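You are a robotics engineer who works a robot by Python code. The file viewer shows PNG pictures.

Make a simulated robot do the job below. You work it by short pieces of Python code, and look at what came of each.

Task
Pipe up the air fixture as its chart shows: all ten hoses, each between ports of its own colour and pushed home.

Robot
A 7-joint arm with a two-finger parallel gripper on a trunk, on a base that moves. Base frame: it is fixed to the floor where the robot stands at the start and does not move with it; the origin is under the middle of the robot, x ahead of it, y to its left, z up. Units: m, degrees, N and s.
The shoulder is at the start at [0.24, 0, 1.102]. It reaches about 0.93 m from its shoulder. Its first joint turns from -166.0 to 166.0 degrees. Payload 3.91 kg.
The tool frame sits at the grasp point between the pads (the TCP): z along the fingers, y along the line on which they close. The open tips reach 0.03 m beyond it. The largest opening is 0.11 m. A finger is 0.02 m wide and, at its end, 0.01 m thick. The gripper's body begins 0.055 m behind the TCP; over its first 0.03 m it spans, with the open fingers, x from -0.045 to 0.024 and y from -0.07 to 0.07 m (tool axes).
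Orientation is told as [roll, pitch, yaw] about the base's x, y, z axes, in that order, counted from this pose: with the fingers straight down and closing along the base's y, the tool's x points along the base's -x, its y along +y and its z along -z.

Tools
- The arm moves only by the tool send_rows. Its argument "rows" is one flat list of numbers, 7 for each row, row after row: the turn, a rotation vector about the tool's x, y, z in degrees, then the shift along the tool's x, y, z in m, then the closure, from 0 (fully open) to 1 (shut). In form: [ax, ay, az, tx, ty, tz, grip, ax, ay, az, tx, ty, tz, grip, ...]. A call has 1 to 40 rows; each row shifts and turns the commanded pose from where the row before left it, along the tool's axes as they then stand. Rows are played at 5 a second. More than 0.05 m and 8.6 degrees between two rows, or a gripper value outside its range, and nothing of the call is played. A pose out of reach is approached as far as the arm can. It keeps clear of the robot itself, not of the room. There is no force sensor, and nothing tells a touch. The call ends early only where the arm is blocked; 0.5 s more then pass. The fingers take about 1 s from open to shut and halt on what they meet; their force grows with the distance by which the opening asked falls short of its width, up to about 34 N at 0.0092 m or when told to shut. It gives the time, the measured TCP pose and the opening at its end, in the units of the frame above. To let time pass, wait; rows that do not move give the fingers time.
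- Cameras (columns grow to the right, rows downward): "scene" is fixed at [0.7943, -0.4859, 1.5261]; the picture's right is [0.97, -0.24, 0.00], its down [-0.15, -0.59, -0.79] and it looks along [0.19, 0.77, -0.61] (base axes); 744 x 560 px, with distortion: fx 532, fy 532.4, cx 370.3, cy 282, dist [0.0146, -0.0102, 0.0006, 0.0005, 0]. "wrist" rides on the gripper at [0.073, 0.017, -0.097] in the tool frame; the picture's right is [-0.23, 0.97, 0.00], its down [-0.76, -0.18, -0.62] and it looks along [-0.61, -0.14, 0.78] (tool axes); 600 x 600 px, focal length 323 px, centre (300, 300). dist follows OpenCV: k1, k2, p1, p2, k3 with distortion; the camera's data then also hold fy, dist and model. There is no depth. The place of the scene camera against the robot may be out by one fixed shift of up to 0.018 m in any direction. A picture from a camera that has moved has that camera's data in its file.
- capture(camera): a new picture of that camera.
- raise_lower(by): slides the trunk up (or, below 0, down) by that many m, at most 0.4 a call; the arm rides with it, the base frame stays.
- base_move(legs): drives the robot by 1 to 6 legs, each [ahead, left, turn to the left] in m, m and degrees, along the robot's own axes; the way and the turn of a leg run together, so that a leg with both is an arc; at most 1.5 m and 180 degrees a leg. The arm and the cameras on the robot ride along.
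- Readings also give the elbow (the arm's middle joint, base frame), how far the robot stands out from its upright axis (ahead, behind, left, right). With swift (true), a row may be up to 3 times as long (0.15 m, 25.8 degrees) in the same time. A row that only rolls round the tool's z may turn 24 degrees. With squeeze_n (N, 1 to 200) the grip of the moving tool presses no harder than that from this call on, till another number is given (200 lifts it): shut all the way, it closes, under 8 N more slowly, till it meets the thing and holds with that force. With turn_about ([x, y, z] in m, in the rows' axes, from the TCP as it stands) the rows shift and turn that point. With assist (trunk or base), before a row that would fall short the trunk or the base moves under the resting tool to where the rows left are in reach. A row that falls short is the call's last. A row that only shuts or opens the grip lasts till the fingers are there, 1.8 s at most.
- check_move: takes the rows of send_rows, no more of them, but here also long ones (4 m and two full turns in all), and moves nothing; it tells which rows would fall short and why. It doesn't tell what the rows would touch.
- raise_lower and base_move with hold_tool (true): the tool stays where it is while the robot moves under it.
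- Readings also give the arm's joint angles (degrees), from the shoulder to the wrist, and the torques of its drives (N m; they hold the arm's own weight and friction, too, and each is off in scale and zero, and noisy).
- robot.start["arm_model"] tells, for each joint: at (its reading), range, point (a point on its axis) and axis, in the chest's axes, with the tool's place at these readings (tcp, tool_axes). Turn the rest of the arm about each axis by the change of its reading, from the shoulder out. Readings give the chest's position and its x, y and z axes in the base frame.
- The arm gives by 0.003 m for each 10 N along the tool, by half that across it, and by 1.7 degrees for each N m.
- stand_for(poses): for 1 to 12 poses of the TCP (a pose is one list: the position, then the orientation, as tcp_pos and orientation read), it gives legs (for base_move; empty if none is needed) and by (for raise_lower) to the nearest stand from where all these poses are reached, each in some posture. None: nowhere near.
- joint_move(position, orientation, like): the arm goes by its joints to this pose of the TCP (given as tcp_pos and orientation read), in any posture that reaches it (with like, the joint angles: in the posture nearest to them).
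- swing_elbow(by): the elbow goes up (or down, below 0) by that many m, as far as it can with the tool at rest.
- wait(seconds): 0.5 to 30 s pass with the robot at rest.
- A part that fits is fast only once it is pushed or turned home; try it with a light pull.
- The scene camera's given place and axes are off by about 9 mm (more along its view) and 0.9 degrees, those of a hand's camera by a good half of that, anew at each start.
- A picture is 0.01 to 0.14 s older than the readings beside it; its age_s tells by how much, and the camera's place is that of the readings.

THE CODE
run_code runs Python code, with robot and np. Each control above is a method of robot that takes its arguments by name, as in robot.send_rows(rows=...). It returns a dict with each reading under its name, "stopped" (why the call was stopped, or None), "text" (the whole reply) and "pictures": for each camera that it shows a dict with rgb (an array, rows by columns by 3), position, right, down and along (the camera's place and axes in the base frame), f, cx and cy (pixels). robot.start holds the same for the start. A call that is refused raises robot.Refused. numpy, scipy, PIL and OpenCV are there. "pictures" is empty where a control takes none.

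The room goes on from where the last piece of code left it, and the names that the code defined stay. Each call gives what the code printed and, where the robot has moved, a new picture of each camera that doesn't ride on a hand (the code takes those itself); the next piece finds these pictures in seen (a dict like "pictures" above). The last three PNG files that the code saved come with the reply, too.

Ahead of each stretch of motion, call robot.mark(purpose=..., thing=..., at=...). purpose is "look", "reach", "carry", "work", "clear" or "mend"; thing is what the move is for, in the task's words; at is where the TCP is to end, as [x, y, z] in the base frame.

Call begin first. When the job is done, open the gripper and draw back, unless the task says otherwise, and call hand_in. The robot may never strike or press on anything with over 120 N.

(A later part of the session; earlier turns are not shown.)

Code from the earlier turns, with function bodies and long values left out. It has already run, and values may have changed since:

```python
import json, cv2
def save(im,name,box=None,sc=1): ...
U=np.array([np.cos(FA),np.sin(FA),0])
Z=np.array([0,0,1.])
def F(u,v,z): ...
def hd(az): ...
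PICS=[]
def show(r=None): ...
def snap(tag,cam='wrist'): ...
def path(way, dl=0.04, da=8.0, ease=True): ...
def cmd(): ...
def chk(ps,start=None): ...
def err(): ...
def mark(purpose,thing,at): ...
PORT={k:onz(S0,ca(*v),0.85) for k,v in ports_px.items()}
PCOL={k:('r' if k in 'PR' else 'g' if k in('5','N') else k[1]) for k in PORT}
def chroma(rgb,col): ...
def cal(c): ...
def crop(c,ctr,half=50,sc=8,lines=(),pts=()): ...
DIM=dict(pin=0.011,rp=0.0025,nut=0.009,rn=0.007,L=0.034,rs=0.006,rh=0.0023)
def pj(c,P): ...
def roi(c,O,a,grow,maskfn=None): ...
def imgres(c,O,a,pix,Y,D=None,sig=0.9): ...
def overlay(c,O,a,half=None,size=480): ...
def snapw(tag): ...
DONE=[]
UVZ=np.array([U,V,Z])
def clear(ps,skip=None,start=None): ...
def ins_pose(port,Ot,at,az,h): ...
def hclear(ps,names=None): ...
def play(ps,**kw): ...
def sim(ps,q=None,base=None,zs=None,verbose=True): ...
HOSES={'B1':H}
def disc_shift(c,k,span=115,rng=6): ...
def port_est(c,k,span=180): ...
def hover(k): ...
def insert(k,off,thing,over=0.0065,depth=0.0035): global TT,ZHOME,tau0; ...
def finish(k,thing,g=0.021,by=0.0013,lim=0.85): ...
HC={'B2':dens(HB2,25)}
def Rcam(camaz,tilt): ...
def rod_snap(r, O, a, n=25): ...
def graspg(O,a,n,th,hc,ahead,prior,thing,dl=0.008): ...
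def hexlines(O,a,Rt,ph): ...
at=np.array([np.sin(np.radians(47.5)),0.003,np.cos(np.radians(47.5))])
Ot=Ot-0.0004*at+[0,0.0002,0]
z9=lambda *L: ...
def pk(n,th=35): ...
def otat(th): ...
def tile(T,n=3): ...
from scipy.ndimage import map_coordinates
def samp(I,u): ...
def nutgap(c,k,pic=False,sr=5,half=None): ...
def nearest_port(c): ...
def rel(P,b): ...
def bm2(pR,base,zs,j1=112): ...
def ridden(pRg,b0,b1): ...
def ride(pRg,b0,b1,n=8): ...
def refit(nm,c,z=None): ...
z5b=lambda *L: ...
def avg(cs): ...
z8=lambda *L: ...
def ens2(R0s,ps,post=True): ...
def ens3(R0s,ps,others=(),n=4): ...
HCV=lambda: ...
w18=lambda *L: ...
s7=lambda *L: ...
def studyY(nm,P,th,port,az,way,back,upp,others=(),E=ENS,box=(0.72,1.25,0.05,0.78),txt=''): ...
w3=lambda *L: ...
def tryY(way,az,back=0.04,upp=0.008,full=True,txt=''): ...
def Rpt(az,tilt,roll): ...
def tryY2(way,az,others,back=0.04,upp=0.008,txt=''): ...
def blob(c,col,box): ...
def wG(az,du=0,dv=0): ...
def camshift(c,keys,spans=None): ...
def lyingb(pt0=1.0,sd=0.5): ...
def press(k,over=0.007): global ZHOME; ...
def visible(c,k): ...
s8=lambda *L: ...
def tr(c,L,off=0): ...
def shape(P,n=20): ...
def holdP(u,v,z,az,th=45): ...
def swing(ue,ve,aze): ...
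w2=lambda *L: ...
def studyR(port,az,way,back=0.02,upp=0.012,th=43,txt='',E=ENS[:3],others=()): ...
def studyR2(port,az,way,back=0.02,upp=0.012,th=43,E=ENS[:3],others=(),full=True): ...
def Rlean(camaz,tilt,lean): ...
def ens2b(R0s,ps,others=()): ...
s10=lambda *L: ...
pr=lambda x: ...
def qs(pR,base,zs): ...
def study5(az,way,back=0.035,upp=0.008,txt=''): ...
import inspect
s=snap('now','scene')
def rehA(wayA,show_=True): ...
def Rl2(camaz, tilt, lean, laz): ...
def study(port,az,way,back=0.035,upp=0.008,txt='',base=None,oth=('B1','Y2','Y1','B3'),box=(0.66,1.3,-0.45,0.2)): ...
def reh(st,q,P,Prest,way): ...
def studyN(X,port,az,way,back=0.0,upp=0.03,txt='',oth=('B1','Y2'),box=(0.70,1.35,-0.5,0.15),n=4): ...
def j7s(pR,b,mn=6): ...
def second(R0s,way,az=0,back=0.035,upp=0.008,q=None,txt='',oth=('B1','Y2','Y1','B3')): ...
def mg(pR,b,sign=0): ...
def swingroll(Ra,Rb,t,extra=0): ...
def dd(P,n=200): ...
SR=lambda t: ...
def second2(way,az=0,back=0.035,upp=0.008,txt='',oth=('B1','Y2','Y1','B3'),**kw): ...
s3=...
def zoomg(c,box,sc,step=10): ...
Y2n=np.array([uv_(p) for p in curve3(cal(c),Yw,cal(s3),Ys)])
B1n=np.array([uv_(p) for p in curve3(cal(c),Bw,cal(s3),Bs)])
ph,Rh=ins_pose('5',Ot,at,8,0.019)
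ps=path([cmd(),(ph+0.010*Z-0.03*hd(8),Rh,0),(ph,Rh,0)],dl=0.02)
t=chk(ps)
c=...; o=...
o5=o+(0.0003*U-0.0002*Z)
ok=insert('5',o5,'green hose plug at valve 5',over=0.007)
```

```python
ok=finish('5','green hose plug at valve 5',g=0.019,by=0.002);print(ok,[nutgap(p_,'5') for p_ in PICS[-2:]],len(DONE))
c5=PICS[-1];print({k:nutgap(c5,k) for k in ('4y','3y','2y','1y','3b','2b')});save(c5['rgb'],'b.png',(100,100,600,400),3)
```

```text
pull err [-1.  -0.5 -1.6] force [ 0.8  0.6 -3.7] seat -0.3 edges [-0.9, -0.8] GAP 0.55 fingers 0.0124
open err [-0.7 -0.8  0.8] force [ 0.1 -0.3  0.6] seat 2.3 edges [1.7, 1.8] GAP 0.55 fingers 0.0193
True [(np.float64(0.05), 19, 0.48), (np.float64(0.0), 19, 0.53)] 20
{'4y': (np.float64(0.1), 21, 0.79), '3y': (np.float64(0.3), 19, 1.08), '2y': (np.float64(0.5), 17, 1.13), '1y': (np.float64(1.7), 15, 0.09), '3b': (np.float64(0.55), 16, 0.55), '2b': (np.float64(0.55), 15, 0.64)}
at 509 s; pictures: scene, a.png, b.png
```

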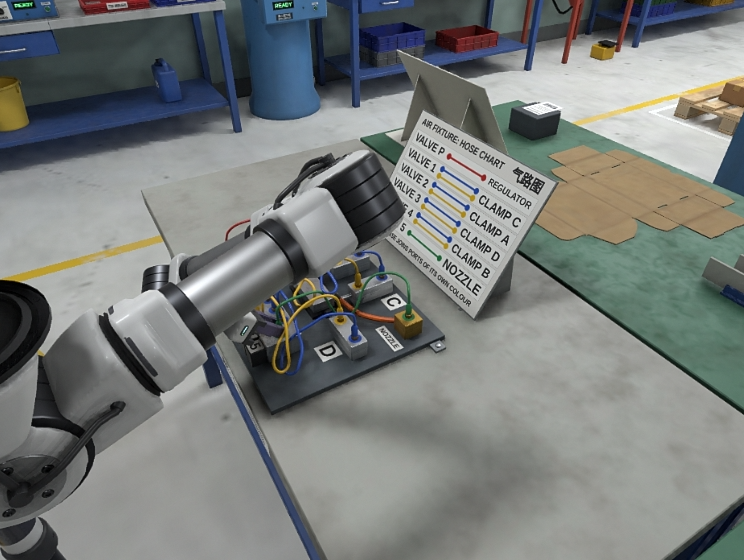

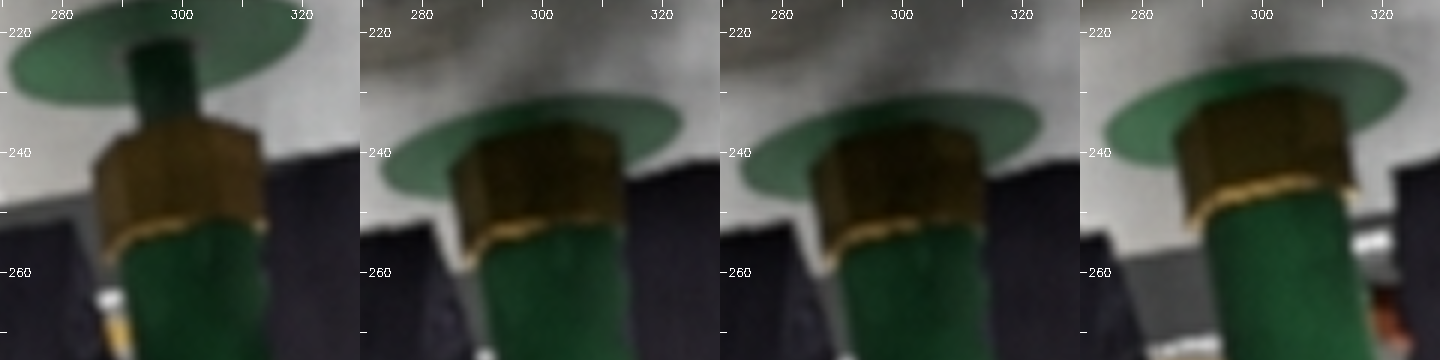

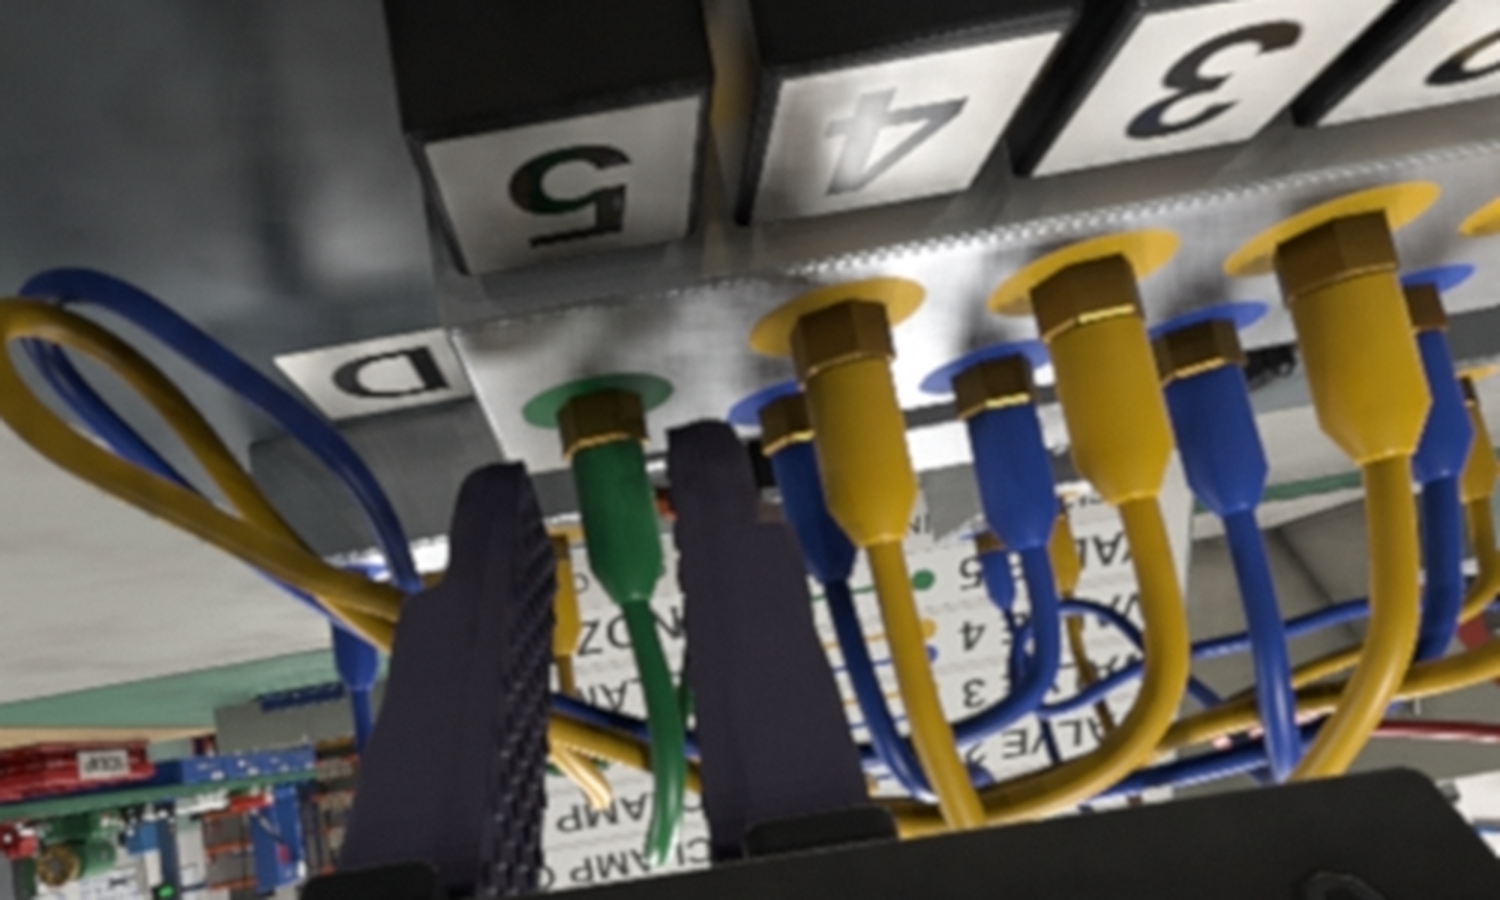

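```python
p0,R0c,g0=cmd();dr=-hd(8)
ps=path([cmd(),(p0+0.02*dr+0.008*Z,R0c,g0),(p0+0.06*dr+0.022*Z,R0c,g0)],dl=0.025);print(len(ps));sim(ps);clear(ps,skip=['5']);hclear(ps,['B1','Y2','Y3']);t=chk(ps);print(t)
if t.startswith('every'):
    mark('clear','green hose plug at valve 5',ps[-1][0]);play(ps);show()
    c6=snapw('after5');cc=cal(c6)
    for k in PORT:
        d=np.linalg.norm(PORT[k]-cc['position']);u=pj(cc,PORT[k])
        if 15<u[0]<585 and 15<u[1]<370: print(k,round(d,3),u.round(),nutgap(c6,k),'bias~',round((d-0.115)*7+(0.2 if PCOL[k]=='b' else 0),2))
    save(c6['rgb'],'b.png',(100,100,600,400),3.4)
```

```text
4
n 4 q [ -16.  105. -119.  137. -129.   95.  -36.] margin 10 (j4 row 3) maxstep 3 arm clear 169 ('fore', 'box2', 0) elbow [ 0.84 -0.24  1.25]
clear {'fing': (4, '5', 0), 'body': (64, 'box2', 0), 'cam': (97, 'box2', 0), 'wrist': (123, 'box2', 0)} of 4
hose clear {'Y2': (13, 'fing', 0, [0.81, -0.04, 0.91]), 'B1': (16, 'fing', 0, [0.81, -0.05, 0.89]), 'Y3': (22, 'fing', 0, [0.82, 0.04, 0.89])}
every row is in reach
t 510.3 uvz [ 0.749  -0.0146  0.9103] ori [0.0, -44.3, 24.2] gap 0.0193 q [-16.8, 105.0, -118.3, 136.9, -128.0, 95.4, -34.9] elbow [ 0.8468 -0.2336  1.2422] base [0.336, -0.215, 10.3] chest z 1.1668 stopped None
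P 0.282 [565. 187.] (np.float64(0.5), 15, 0.89) bias~ 1.17
1b 0.275 [498. 207.] (np.float64(1.05), 15, 0.64) bias~ 1.32
2b 0.259 [450. 215.] (np.float64(0.7), 16, 0.64) bias~ 1.21
3b 0.246 [403. 223.] (np.float64(0.65), 17, 0.62) bias~ 1.12
4b 0.238 [355. 231.] (np.float64(0.75), 18, 0.29) bias~ 1.06
1y 0.249 [530. 183.] (np.float64(0.65), 17, 1.12) bias~ 0.94
2y 0.231 [475. 193.] (np.float64(0.45), 18, 1.09) bias~ 0.81
3y 0.216 [419. 202.] (np.float64(0.25), 20, 1.05) bias~ 0.71
4y 0.206 [363. 212.] (np.float64(0.35), 21, 1.02) bias~ 0.64
5 0.218 [308. 231.] (np.float64(0.35), 19, 0.74) bias~ 0.72
Ay 0.404 [532. 228.] (np.float64(3.45), 11, 0.07) bias~ 2.02
By 0.436 [430. 260.] (np.float64(0.55), 10, 0.33) bias~ 2.25
Bb 0.488 [415. 270.] (np.float64(3.45), 9, 0.14) bias~ 2.81
Cy 0.41 [353. 273.] (np.float64(1.8), 11, 0.09) bias~ 2.06
Cb 0.464 [348. 282.] (np.float64(-1.0), 9, 0.02) bias~ 2.65
Dy 0.327 [291. 269.] (np.float64(1.0), 14, 1.09) bias~ 1.49
Db 0.333 [236. 278.] (np.float64(3.45), 13, 0.28) bias~ 1.73
N 0.445 [256. 295.] (np.float64(-0.95), 10, 0.06) bias~ 2.31
at 510 s; pictures: scene, b.png
```

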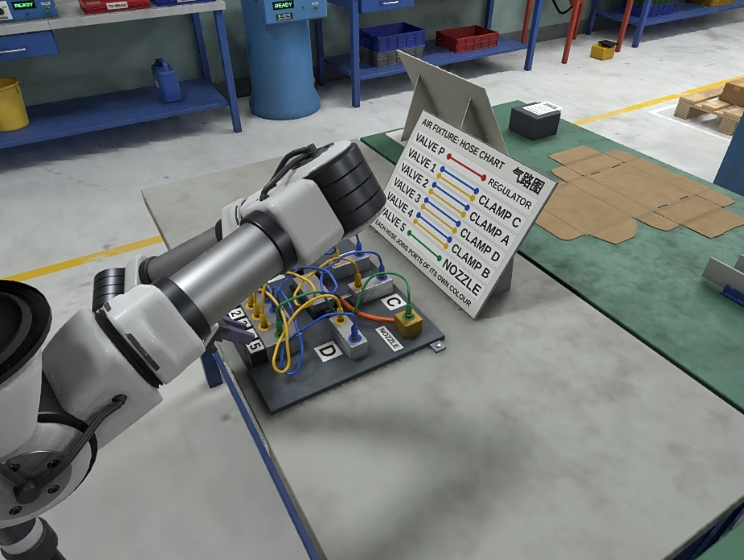

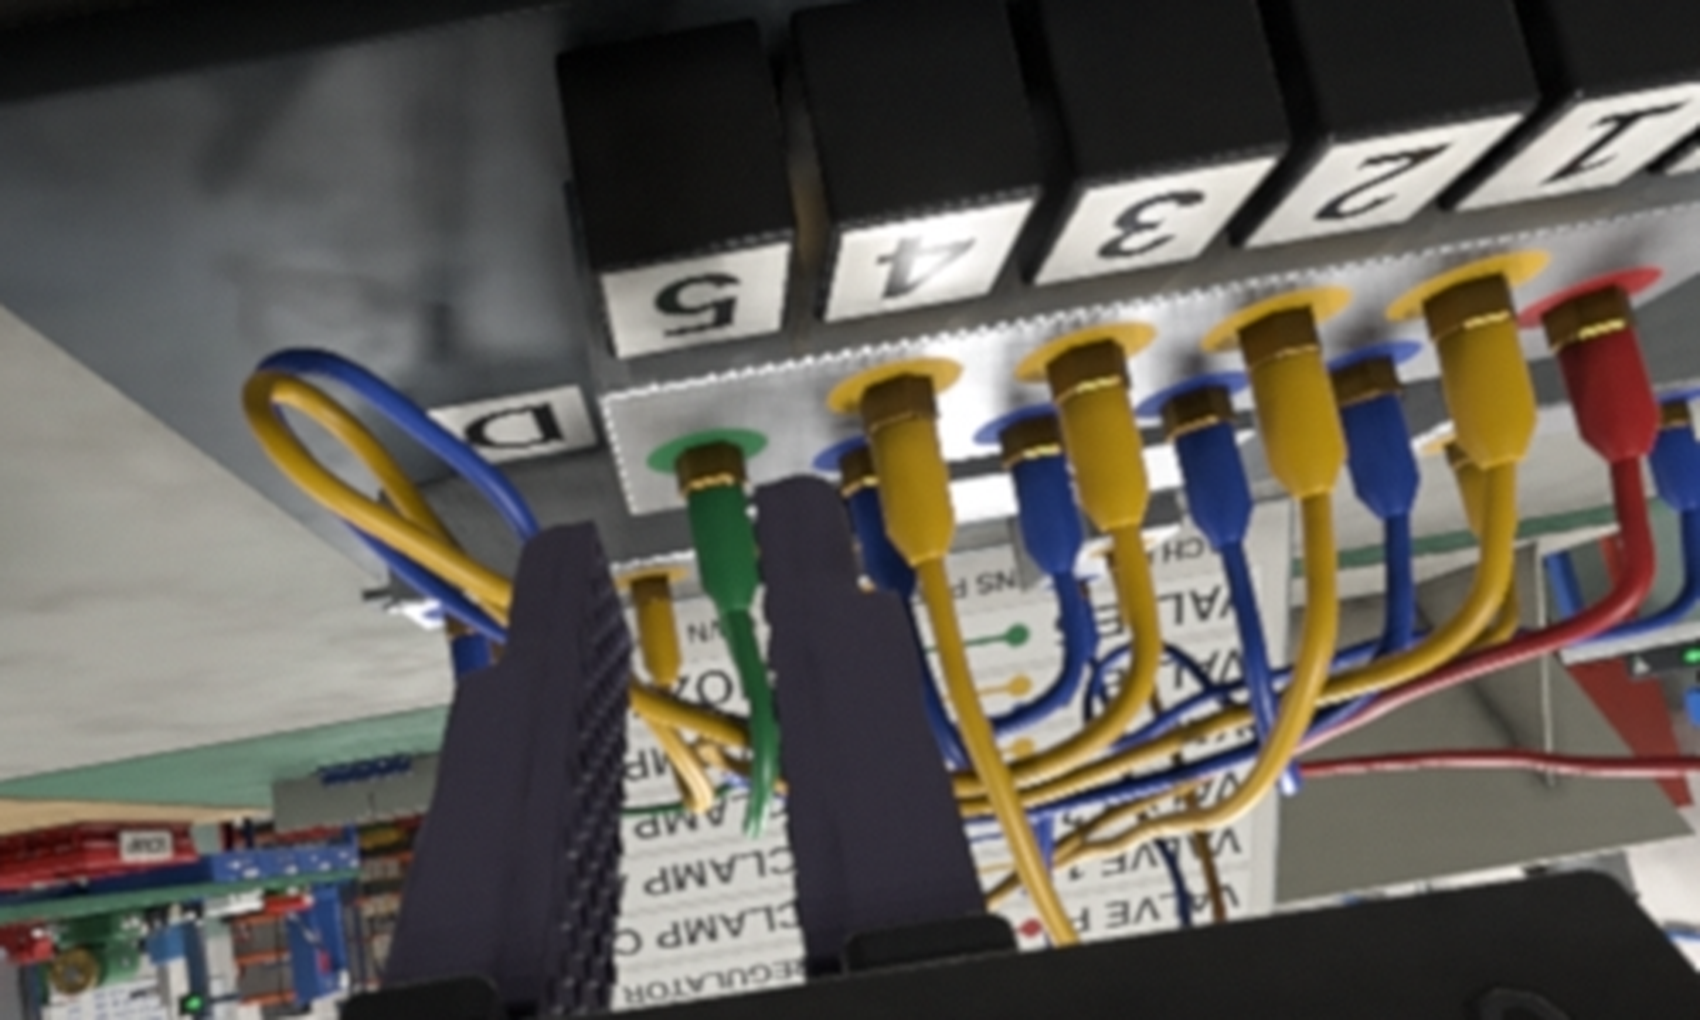

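```python
far=['R','Ab','Ay','Bb','By','Cb','Cy','Db','Dy','N'];print(len(PICS))
for k in far:
    L=[]
    for i in range(len(PICS)-1,0,-1):
        c_=PICS[i]
        if c_['cam']!='wrist': continue
        cc=cal(c_);dv=PORT[k]-cc['position'];d=np.linalg.norm(dv)
        if dv@cc['along']<0.05 or d>0.33: continue
        u=pj(cc,PORT[k])
        if not(20<u[0]<580 and 20<u[1]<360): continue
        g=nutgap(c_,k)
        if g[2]>=0.35 and g[1]<42: L.append((i,c_['tag'],round(float(d),2),float(g[0]),g[1]))
        if len(L)>=4: break
    print(k,L)
```

```text
362
R [(319, 'afterR', 0.22, 0.45, 21), (316, 'open', 0.15, 0.25, 10), (315, 'pull', 0.15, 0.3, 10), (314, 'press', 0.15, 0.3, 9)]
Ab [(319, 'afterR', 0.29, 0.9, 19), (316, 'open', 0.23, 0.75, 10), (315, 'pull', 0.24, 0.65, 10), (314, 'press', 0.24, 0.65, 9)]
Ay [(319, 'afterR', 0.33, 0.8, 17), (316, 'open', 0.26, 0.95, 9), (315, 'pull', 0.26, 0.8, 9), (314, 'press', 0.27, 0.95, 8)]
Bb [(246, 'pull', 0.3, 1.1, 12), (245, 'press', 0.3, 1.05, 12), (244, 'enter', 0.3, 1.0, 14), (243, 'h', 0.3, 1.15, 16)]
By [(348, 'free', 0.33, 1.15, 9), (346, 'open', 0.33, 1.1, 9), (345, 'pull', 0.33, 1.2, 9), (344, 'press', 0.33, 1.25, 9)]
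Cb [(349, 'afterN', 0.32, 0.8, 21), (348, 'free', 0.26, -0.3, 12), (346, 'open', 0.26, -0.3, 12), (345, 'pull', 0.26, 0.1, 11)]
Cy [(349, 'afterN', 0.3, 0.2, 23), (348, 'free', 0.24, 0.4, 13), (346, 'open', 0.24, 0.35, 13), (345, 'pull', 0.24, 0.4, 13)]
Db [(360, 'open', 0.27, -0.3, 12), (359, 'pull', 0.27, 0.7, 11), (358, 'press', 0.27, 0.45, 11), (357, 'enter', 0.28, 0.05, 12)]
Dy [(361, 'after5', 0.33, 1.0, 14), (349, 'afterN', 0.21, 0.35, 34), (214, 'front', 0.33, 1.5, 13), (141, 'open', 0.15, -0.15, 27)]
N [(349, 'afterN', 0.22, 0.5, 31), (348, 'free', 0.15, 0.0, 20), (346, 'open', 0.15, 0.0, 20), (345, 'pull', 0.15, -0.1, 20)]
at 510 s; pictures: none, as the robot has not moved
```

```python
p0,R0c,g0=cmd()
ps=path([cmd(),(F(0.722,-0.015,0.94),Rcam(188,41),0.05),(F(0.695,-0.005,1.01),Rcam(186,33),0.11)],dl=0.03);print(len(ps));sim(ps);clear(ps);hclear(ps);t=chk(ps);print(t)
if t.startswith('every'):
    mark('clear','air fixture, all hoses connected',ps[-1][0]);play(ps);show()
    c7=snapw('final');s7=snap('final','scene');save(c7['rgb'],'b.png',None,2)
```

```text
5
n 5 q [ -12.  110.  -95.  139. -102.   96.  -41.] margin 6 (j4 row 2) maxstep 7 arm clear 227 ('fore', 'box2', 0) elbow [ 0.83 -0.26  1.29]
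clear {'fing': (39, 'box2', 0), 'body': (120, 'box2', 0), 'cam': (159, 'box0', 0), 'wrist': (185, 'box2', 0)} of 5
hose clear {'B2': (87, 'fing', 0, [0.85, 0.04, 0.9]), 'Y2': (33, 'fing', 0, [0.79, -0.06, 0.9]), 'B1': (46, 'fing', 0, [0.8, -0.05, 0.88]), 'B3': (145, 'fing', 0, [0.85, 0.13, 0.92]), 'Y1': (101, 'fing', 0, [0.86, -0.02, 0.93]), 'Y3': (62, 'fing', 0, [0.82, 0.04, 0.9]), 'B4': (122, 'fing', 0, [0.85, 0.1, 0.89]), 'Y4': (100, 'fing', 0, [0.81, 0.1, 0.9]), 'R': (168, 'fing', 0, [0.83, 0.17, 0.9])}
every row is in reach
t 511.8 uvz [ 0.6951 -0.0052  1.0101] ori [-0.2, -33.0, 22.2] gap 0.1098 q [-13.2, 109.5, -94.8, 138.3, -101.9, 97.5, -40.7] elbow [ 0.8395 -0.2521  1.2843] base [0.336, -0.215, 10.3] chest z 1.1669 stopped None
at 512 s; pictures: scene, b.png
```

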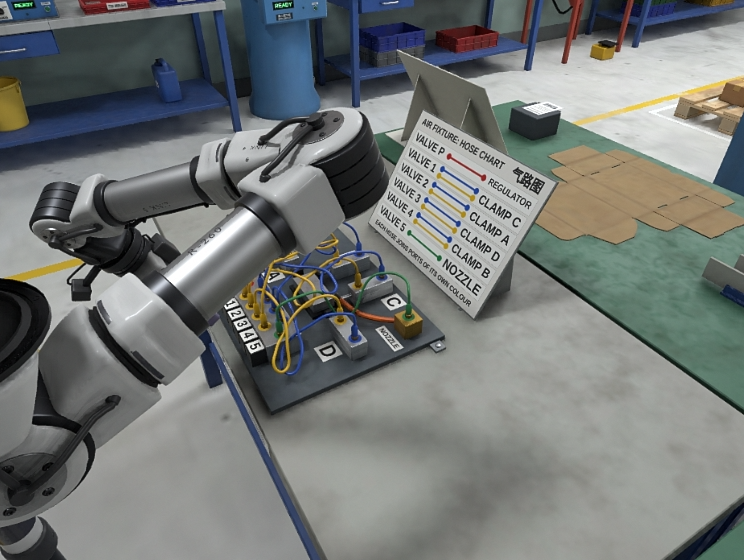

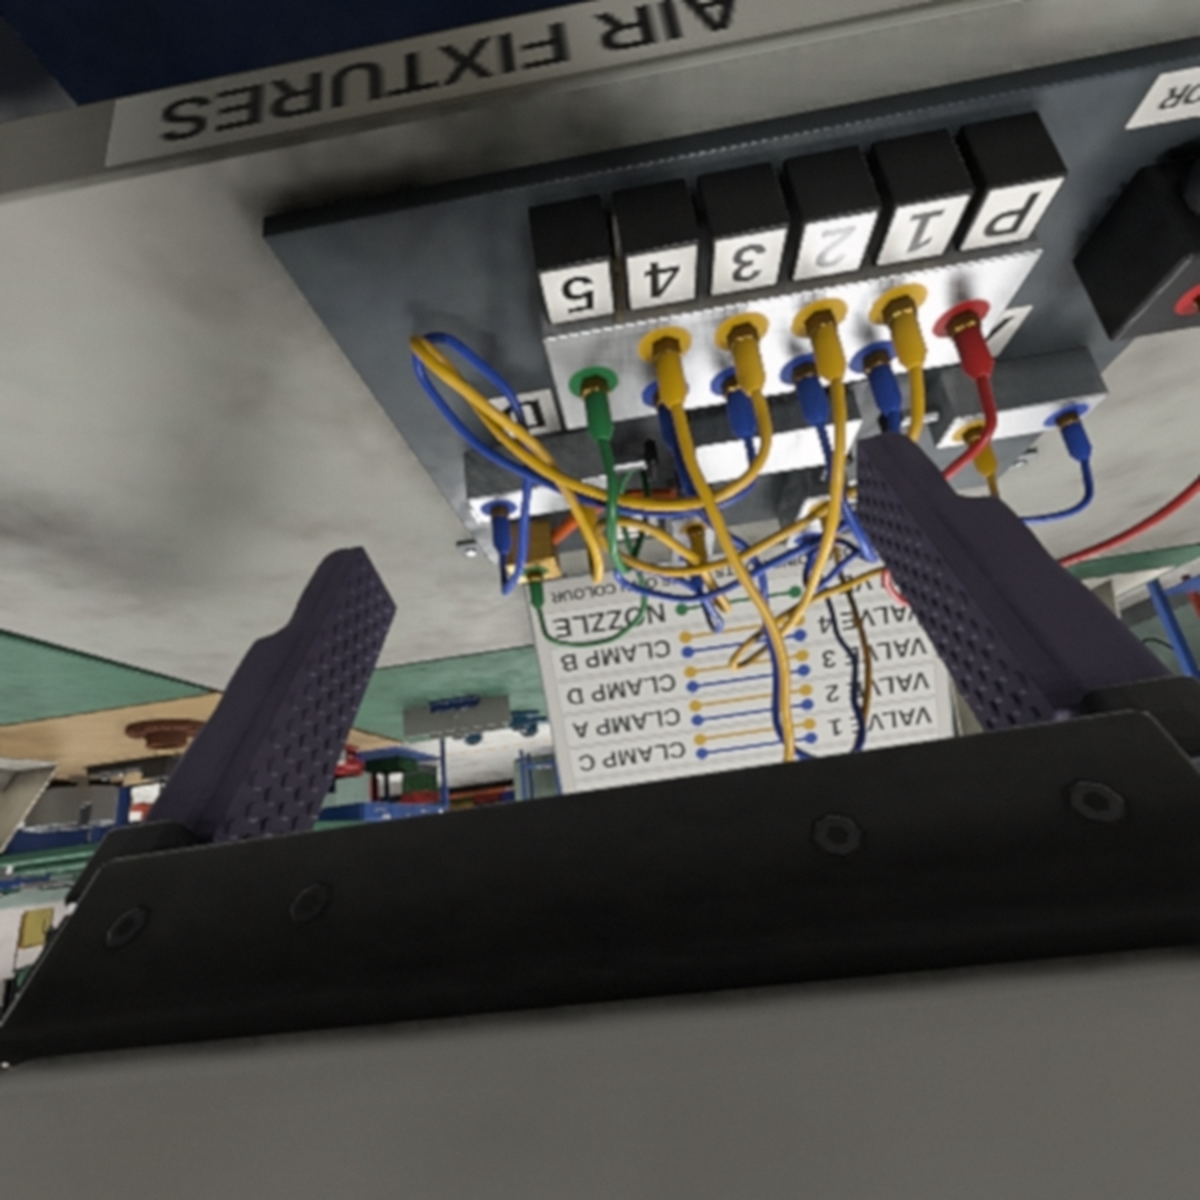

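```python
S=[snap('final','scene') for _ in range(6)];sA=dict(S[0]);sA['rgb']=np.mean([x_['rgb'] for x_ in S],0).round().astype(np.uint8)
sc_idx=[i for i,p_ in enumerate(PICS) if p_['cam']=='scene'];print([(i,PICS[i]['tag']) for i in sc_idx if i>100][:90])
cs7=cal(sA);rows=[]
early=[PICS[i] for i in sc_idx if 250<i<320]
for im in (early[0],s,s3,sA):
    rows.append(np.hstack([crop(im,pj(cs7,PORT[k]+0.012*Z),14,9) for k in ('Db','Dy','N','Cb','Cy','Bb','By')]))
save(np.vstack(rows),'a.png')
```

```text
[(101, 'hover'), (106, 'open'), (107, 's'), (110, 'off'), (112, 'pre'), (115, 'hover'), (120, 'open'), (122, 'way'), (126, 'hover'), (134, 'pre'), (137, 'hover'), (143, 'way'), (146, 'shut'), (148, 'hover'), (153, 'left'), (155, 'off'), (157, 'moved'), (162, 'hover'), (168, 'way'), (172, 'moved'), (174, 'hover'), (181, 'pre'), (184, 'way'), (186, 'way'), (188, 'way'), (190, 'way'), (192, 'way'), (194, 'way'), (195, 'way'), (196, 'way'), (198, 'way'), (200, 's'), (202, 'hover'), (203, 's'), (208, 's'), (210, 'up'), (212, 'pre'), (215, 'front'), (217, 'hover'), (222, 's'), (224, 'up'), (226, 'way'), (229, 'hang'), (230, 'hang'), (232, 'hang'), (234, 'hang'), (236, 'hang'), (238, 'hang'), (241, 'hover'), (248, 's'), (250, 'up'), (254, 'hover'), (260, 'up'), (263, 'spread'), (265, 'way'), (269, 'laid'), (271, 's'), (273, 's'), (275, 'hang'), (276, 'hang'), (278, 'hang'), (280, 'hang'), (282, 'hang'), (284, 'hang'), (286, 'hang'), (288, 'hang'), (291, 'hover'), (296, 's'), (303, 'way'), (305, 's'), (308, 'hover'), (309, 'h'), (310, 'h'), (311, 'h'), (312, 'h'), (317, 's'), (318, 'now'), (322, 'hang'), (324, 'hang'), (326, 'hang'), (328, 'hang'), (330, 'hang'), (332, 'hang'), (334, 'hang'), (336, 'hang'), (339, 'hang'), (342, 'hover'), (347, 'free'), (353, 'front5'), (355, 'hover')]
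at 512 s; pictures: a.png
```

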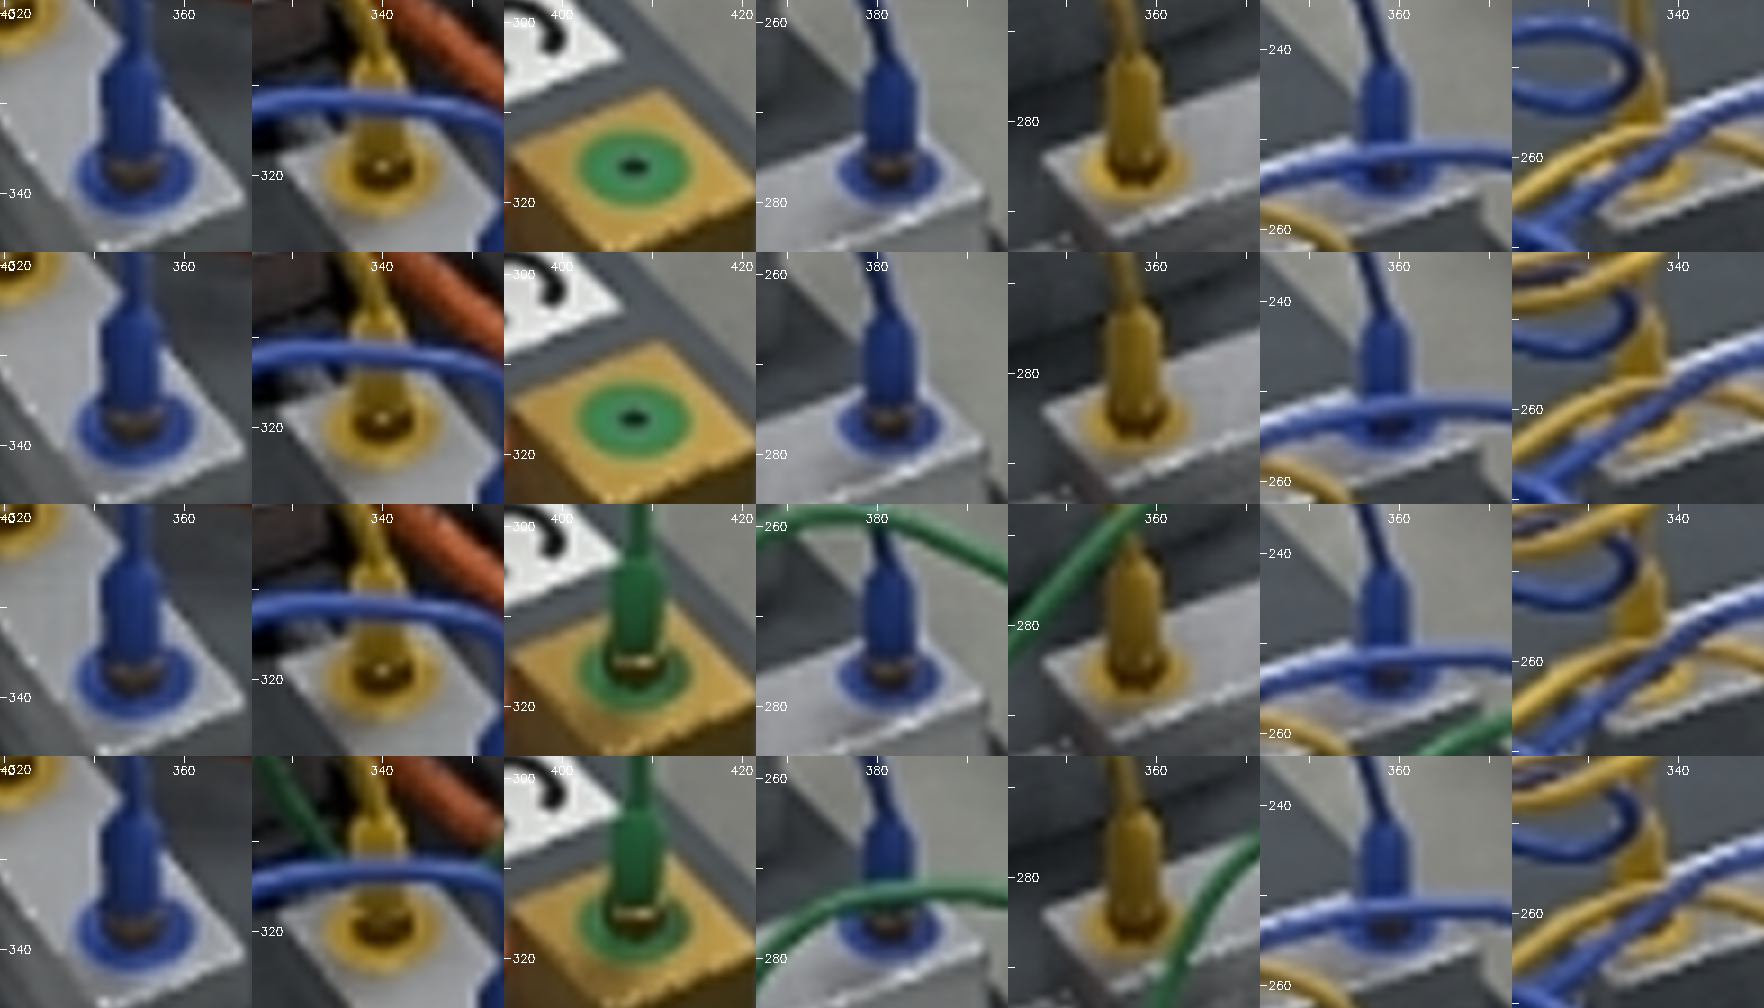

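```python
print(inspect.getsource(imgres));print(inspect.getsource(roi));print(DIM)
T=[]
for k in ('Db','N','Cy','5','4y'):
    T.append(overlay(cs7,PORT[k],-Z,half=16,size=360))
Wf=[snapw('final') for _ in range(6)];wA=dict(Wf[0]);wA['rgb']=np.mean([x_['rgb'] for x_ in Wf],0).round().astype(np.uint8);cwA=cal(wA)
T2=[overlay(cwA,PORT[k],-Z,half=18,size=360) for k in ('Db','N','Cy','Ab','Ay')]
save(np.vstack([np.hstack(T),np.hstack(T2)]),'a.png')
print({k:nutgap(wA,k) for k in ('Db','N','Ab','Ay','5','P')})
```

```text
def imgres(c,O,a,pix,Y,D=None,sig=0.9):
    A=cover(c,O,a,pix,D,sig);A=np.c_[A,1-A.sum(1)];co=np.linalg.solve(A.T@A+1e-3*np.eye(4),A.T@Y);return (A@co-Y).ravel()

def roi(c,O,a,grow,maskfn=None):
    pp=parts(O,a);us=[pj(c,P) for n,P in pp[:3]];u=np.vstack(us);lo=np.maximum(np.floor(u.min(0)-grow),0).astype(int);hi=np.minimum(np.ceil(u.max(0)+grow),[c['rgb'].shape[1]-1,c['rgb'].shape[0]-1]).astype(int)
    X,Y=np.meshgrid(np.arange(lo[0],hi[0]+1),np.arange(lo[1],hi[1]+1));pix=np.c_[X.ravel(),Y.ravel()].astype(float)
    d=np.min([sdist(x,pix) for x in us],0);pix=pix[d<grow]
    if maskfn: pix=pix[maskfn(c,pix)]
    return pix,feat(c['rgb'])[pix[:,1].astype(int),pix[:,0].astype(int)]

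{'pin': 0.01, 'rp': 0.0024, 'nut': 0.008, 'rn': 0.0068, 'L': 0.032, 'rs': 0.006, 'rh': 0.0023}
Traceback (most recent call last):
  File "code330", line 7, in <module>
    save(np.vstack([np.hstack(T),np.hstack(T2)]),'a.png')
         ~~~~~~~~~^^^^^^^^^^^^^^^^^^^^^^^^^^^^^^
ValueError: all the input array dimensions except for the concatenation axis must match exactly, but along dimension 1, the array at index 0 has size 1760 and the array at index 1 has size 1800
at 512 s; pictures: none, as the robot has not moved
```

```python
T=[cv2.resize(overlay(cs7,PORT[k],-Z,half=16,size=384),(360,360)) for k in ('Db','N','Cy','5','4y')]
save(np.vstack([np.hstack(T),np.hstack(T2)]),'a.png')
print({k:nutgap(wA,k) for k in ('Db','N','Ab','Ay','5','P')})
# offset of each plug's tail end (body->hose) from the seated model, relative to its own disc
def tailoff(cam,img,k):
    I=cv2.GaussianBlur(img['rgb'].astype(np.float32),(0,0),0.5);sh,_=disc_shift(img,k,100,3);ch=chroma(I,PCOL[k])
    dv=cam['position']-PORT[k];side=np.cross(Z,dv);side/=np.linalg.norm(side);hs=np.arange(0.016,0.044,0.0002);w=np.linspace(-0.009,0.009,37)
    P=PORT[k]+hs[:,None,None]*Z+w[None,:,None]*side;u=pj(cam,P.reshape(-1,3)).reshape(len(hs),len(w),2)+sh
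    v=map_coordinates(ch,[u[...,1],u[...,0]],order=1);v=v-v[:,[0,-1]].mean(1,keepdims=True);wd=v.sum(1)*0.5/np.median(v[:20,14:23]);return sh.round(1),np.interp([20,26,28,30,32,34,36,38,40],hs*1000,wd).round(1)
for k in ('Db','N','Cy'): print(k,tailoff(cs7,sA,k))
print('Cb',tailoff(cs7,s,'Cb'))
```

```text
{'Db': (np.float64(-1.0), 28, 0.69), 'N': (np.float64(0.7), 22, 0.73), 'Ab': (np.float64(0.2), 23, 0.68), 'Ay': (np.float64(0.85), 25, 1.1), '5': (np.float64(0.3), 38, 0.63), 'P': (np.float64(0.25), 33, 0.54)}
Db (array([0.1, 0.1]), array([11.2, 12. , 11.7, 10.7,  9.2,  7.3,  6. ,  5.5,  5.5]))
N (array([-0.2, -0. ]), array([12.5, 13.8, 13.2, 11.7,  9.9,  8.1,  6.6,  5.8,  5.9]))
Cy (array([-0.1, -0.2]), array([11.7, 12.3, 11.6, 10.1,  8.4,  6.9,  5.9,  5.6,  5.5]))
Cb (array([-0.2,  0.3]), array([12. , 12.6, 12.1, 10.8,  9.1,  7.4,  6.1,  5.5,  5.3]))
at 512 s; pictures: a.png
```

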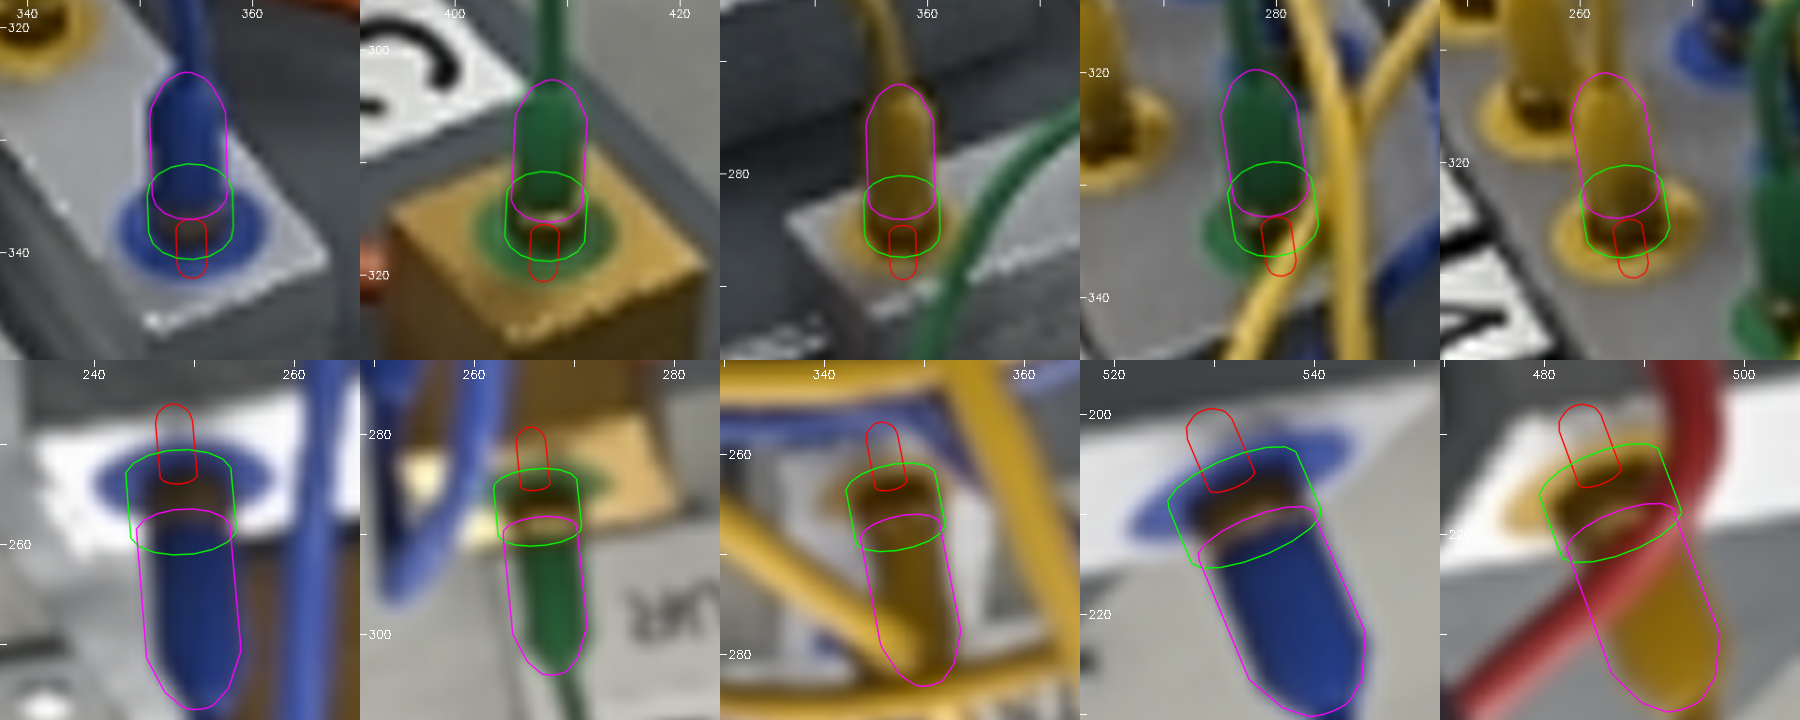

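```python
s0=robot.start['pictures']['scene']['rgb']
d=np.abs(cv2.GaussianBlur(s0.astype(np.float32),(0,0),1)-cv2.GaussianBlur(sA['rgb'].astype(np.float32),(0,0),1)).mean(2)
save(np.hstack([s0,sA['rgb'],np.repeat(np.clip(d*4,0,255).astype(np.uint8)[...,None],3,2)]),'a.png')
g=lambda im,b:cv2.cvtColor(im,cv2.COLOR_RGB2GRAY)[b[1]:b[3],b[0]:b[2]].astype(np.float32)
for nm,b in (('chart',(420,150,540,260)),('plate corner',(400,335,450,375)),('box',(505,95,565,140))): print(nm,np.round(cv2.phaseCorrelate(g(s0,b),g(sA['rgb'],b))[0],2))
show()
```

```text
chart [-0.  0.]
plate corner [ 0.04 -0.02]
box [0.   0.46]
t 511.8 uvz [ 0.6951 -0.0052  1.0101] ori [-0.2, -33.0, 22.2] gap 0.1098 q [-13.2, 109.5, -94.8, 138.3, -101.9, 97.5, -40.7] elbow [ 0.8395 -0.2521  1.2843] base [0.336, -0.215, 10.3] chest z 1.1669 stopped None
at 512 s; pictures: none, as the robot has not moved
```

```python
save(np.hstack([s0,sA['rgb']]),'cmp.png',None,1.25)
```

```text
at 512 s; pictures: cmp.png
```

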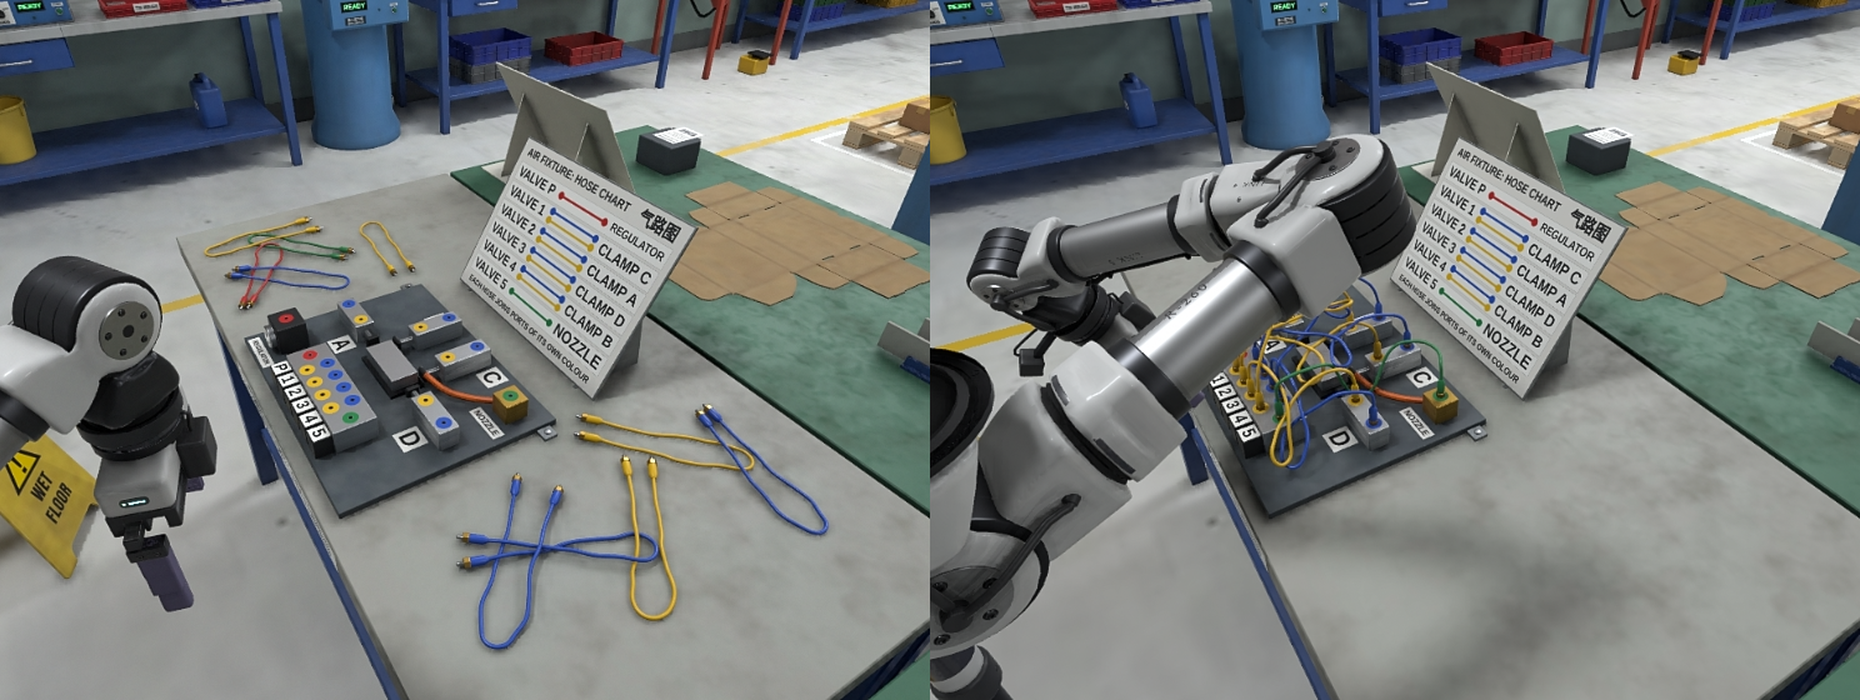

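Request:
hand_in()

```text
Handed in.
```

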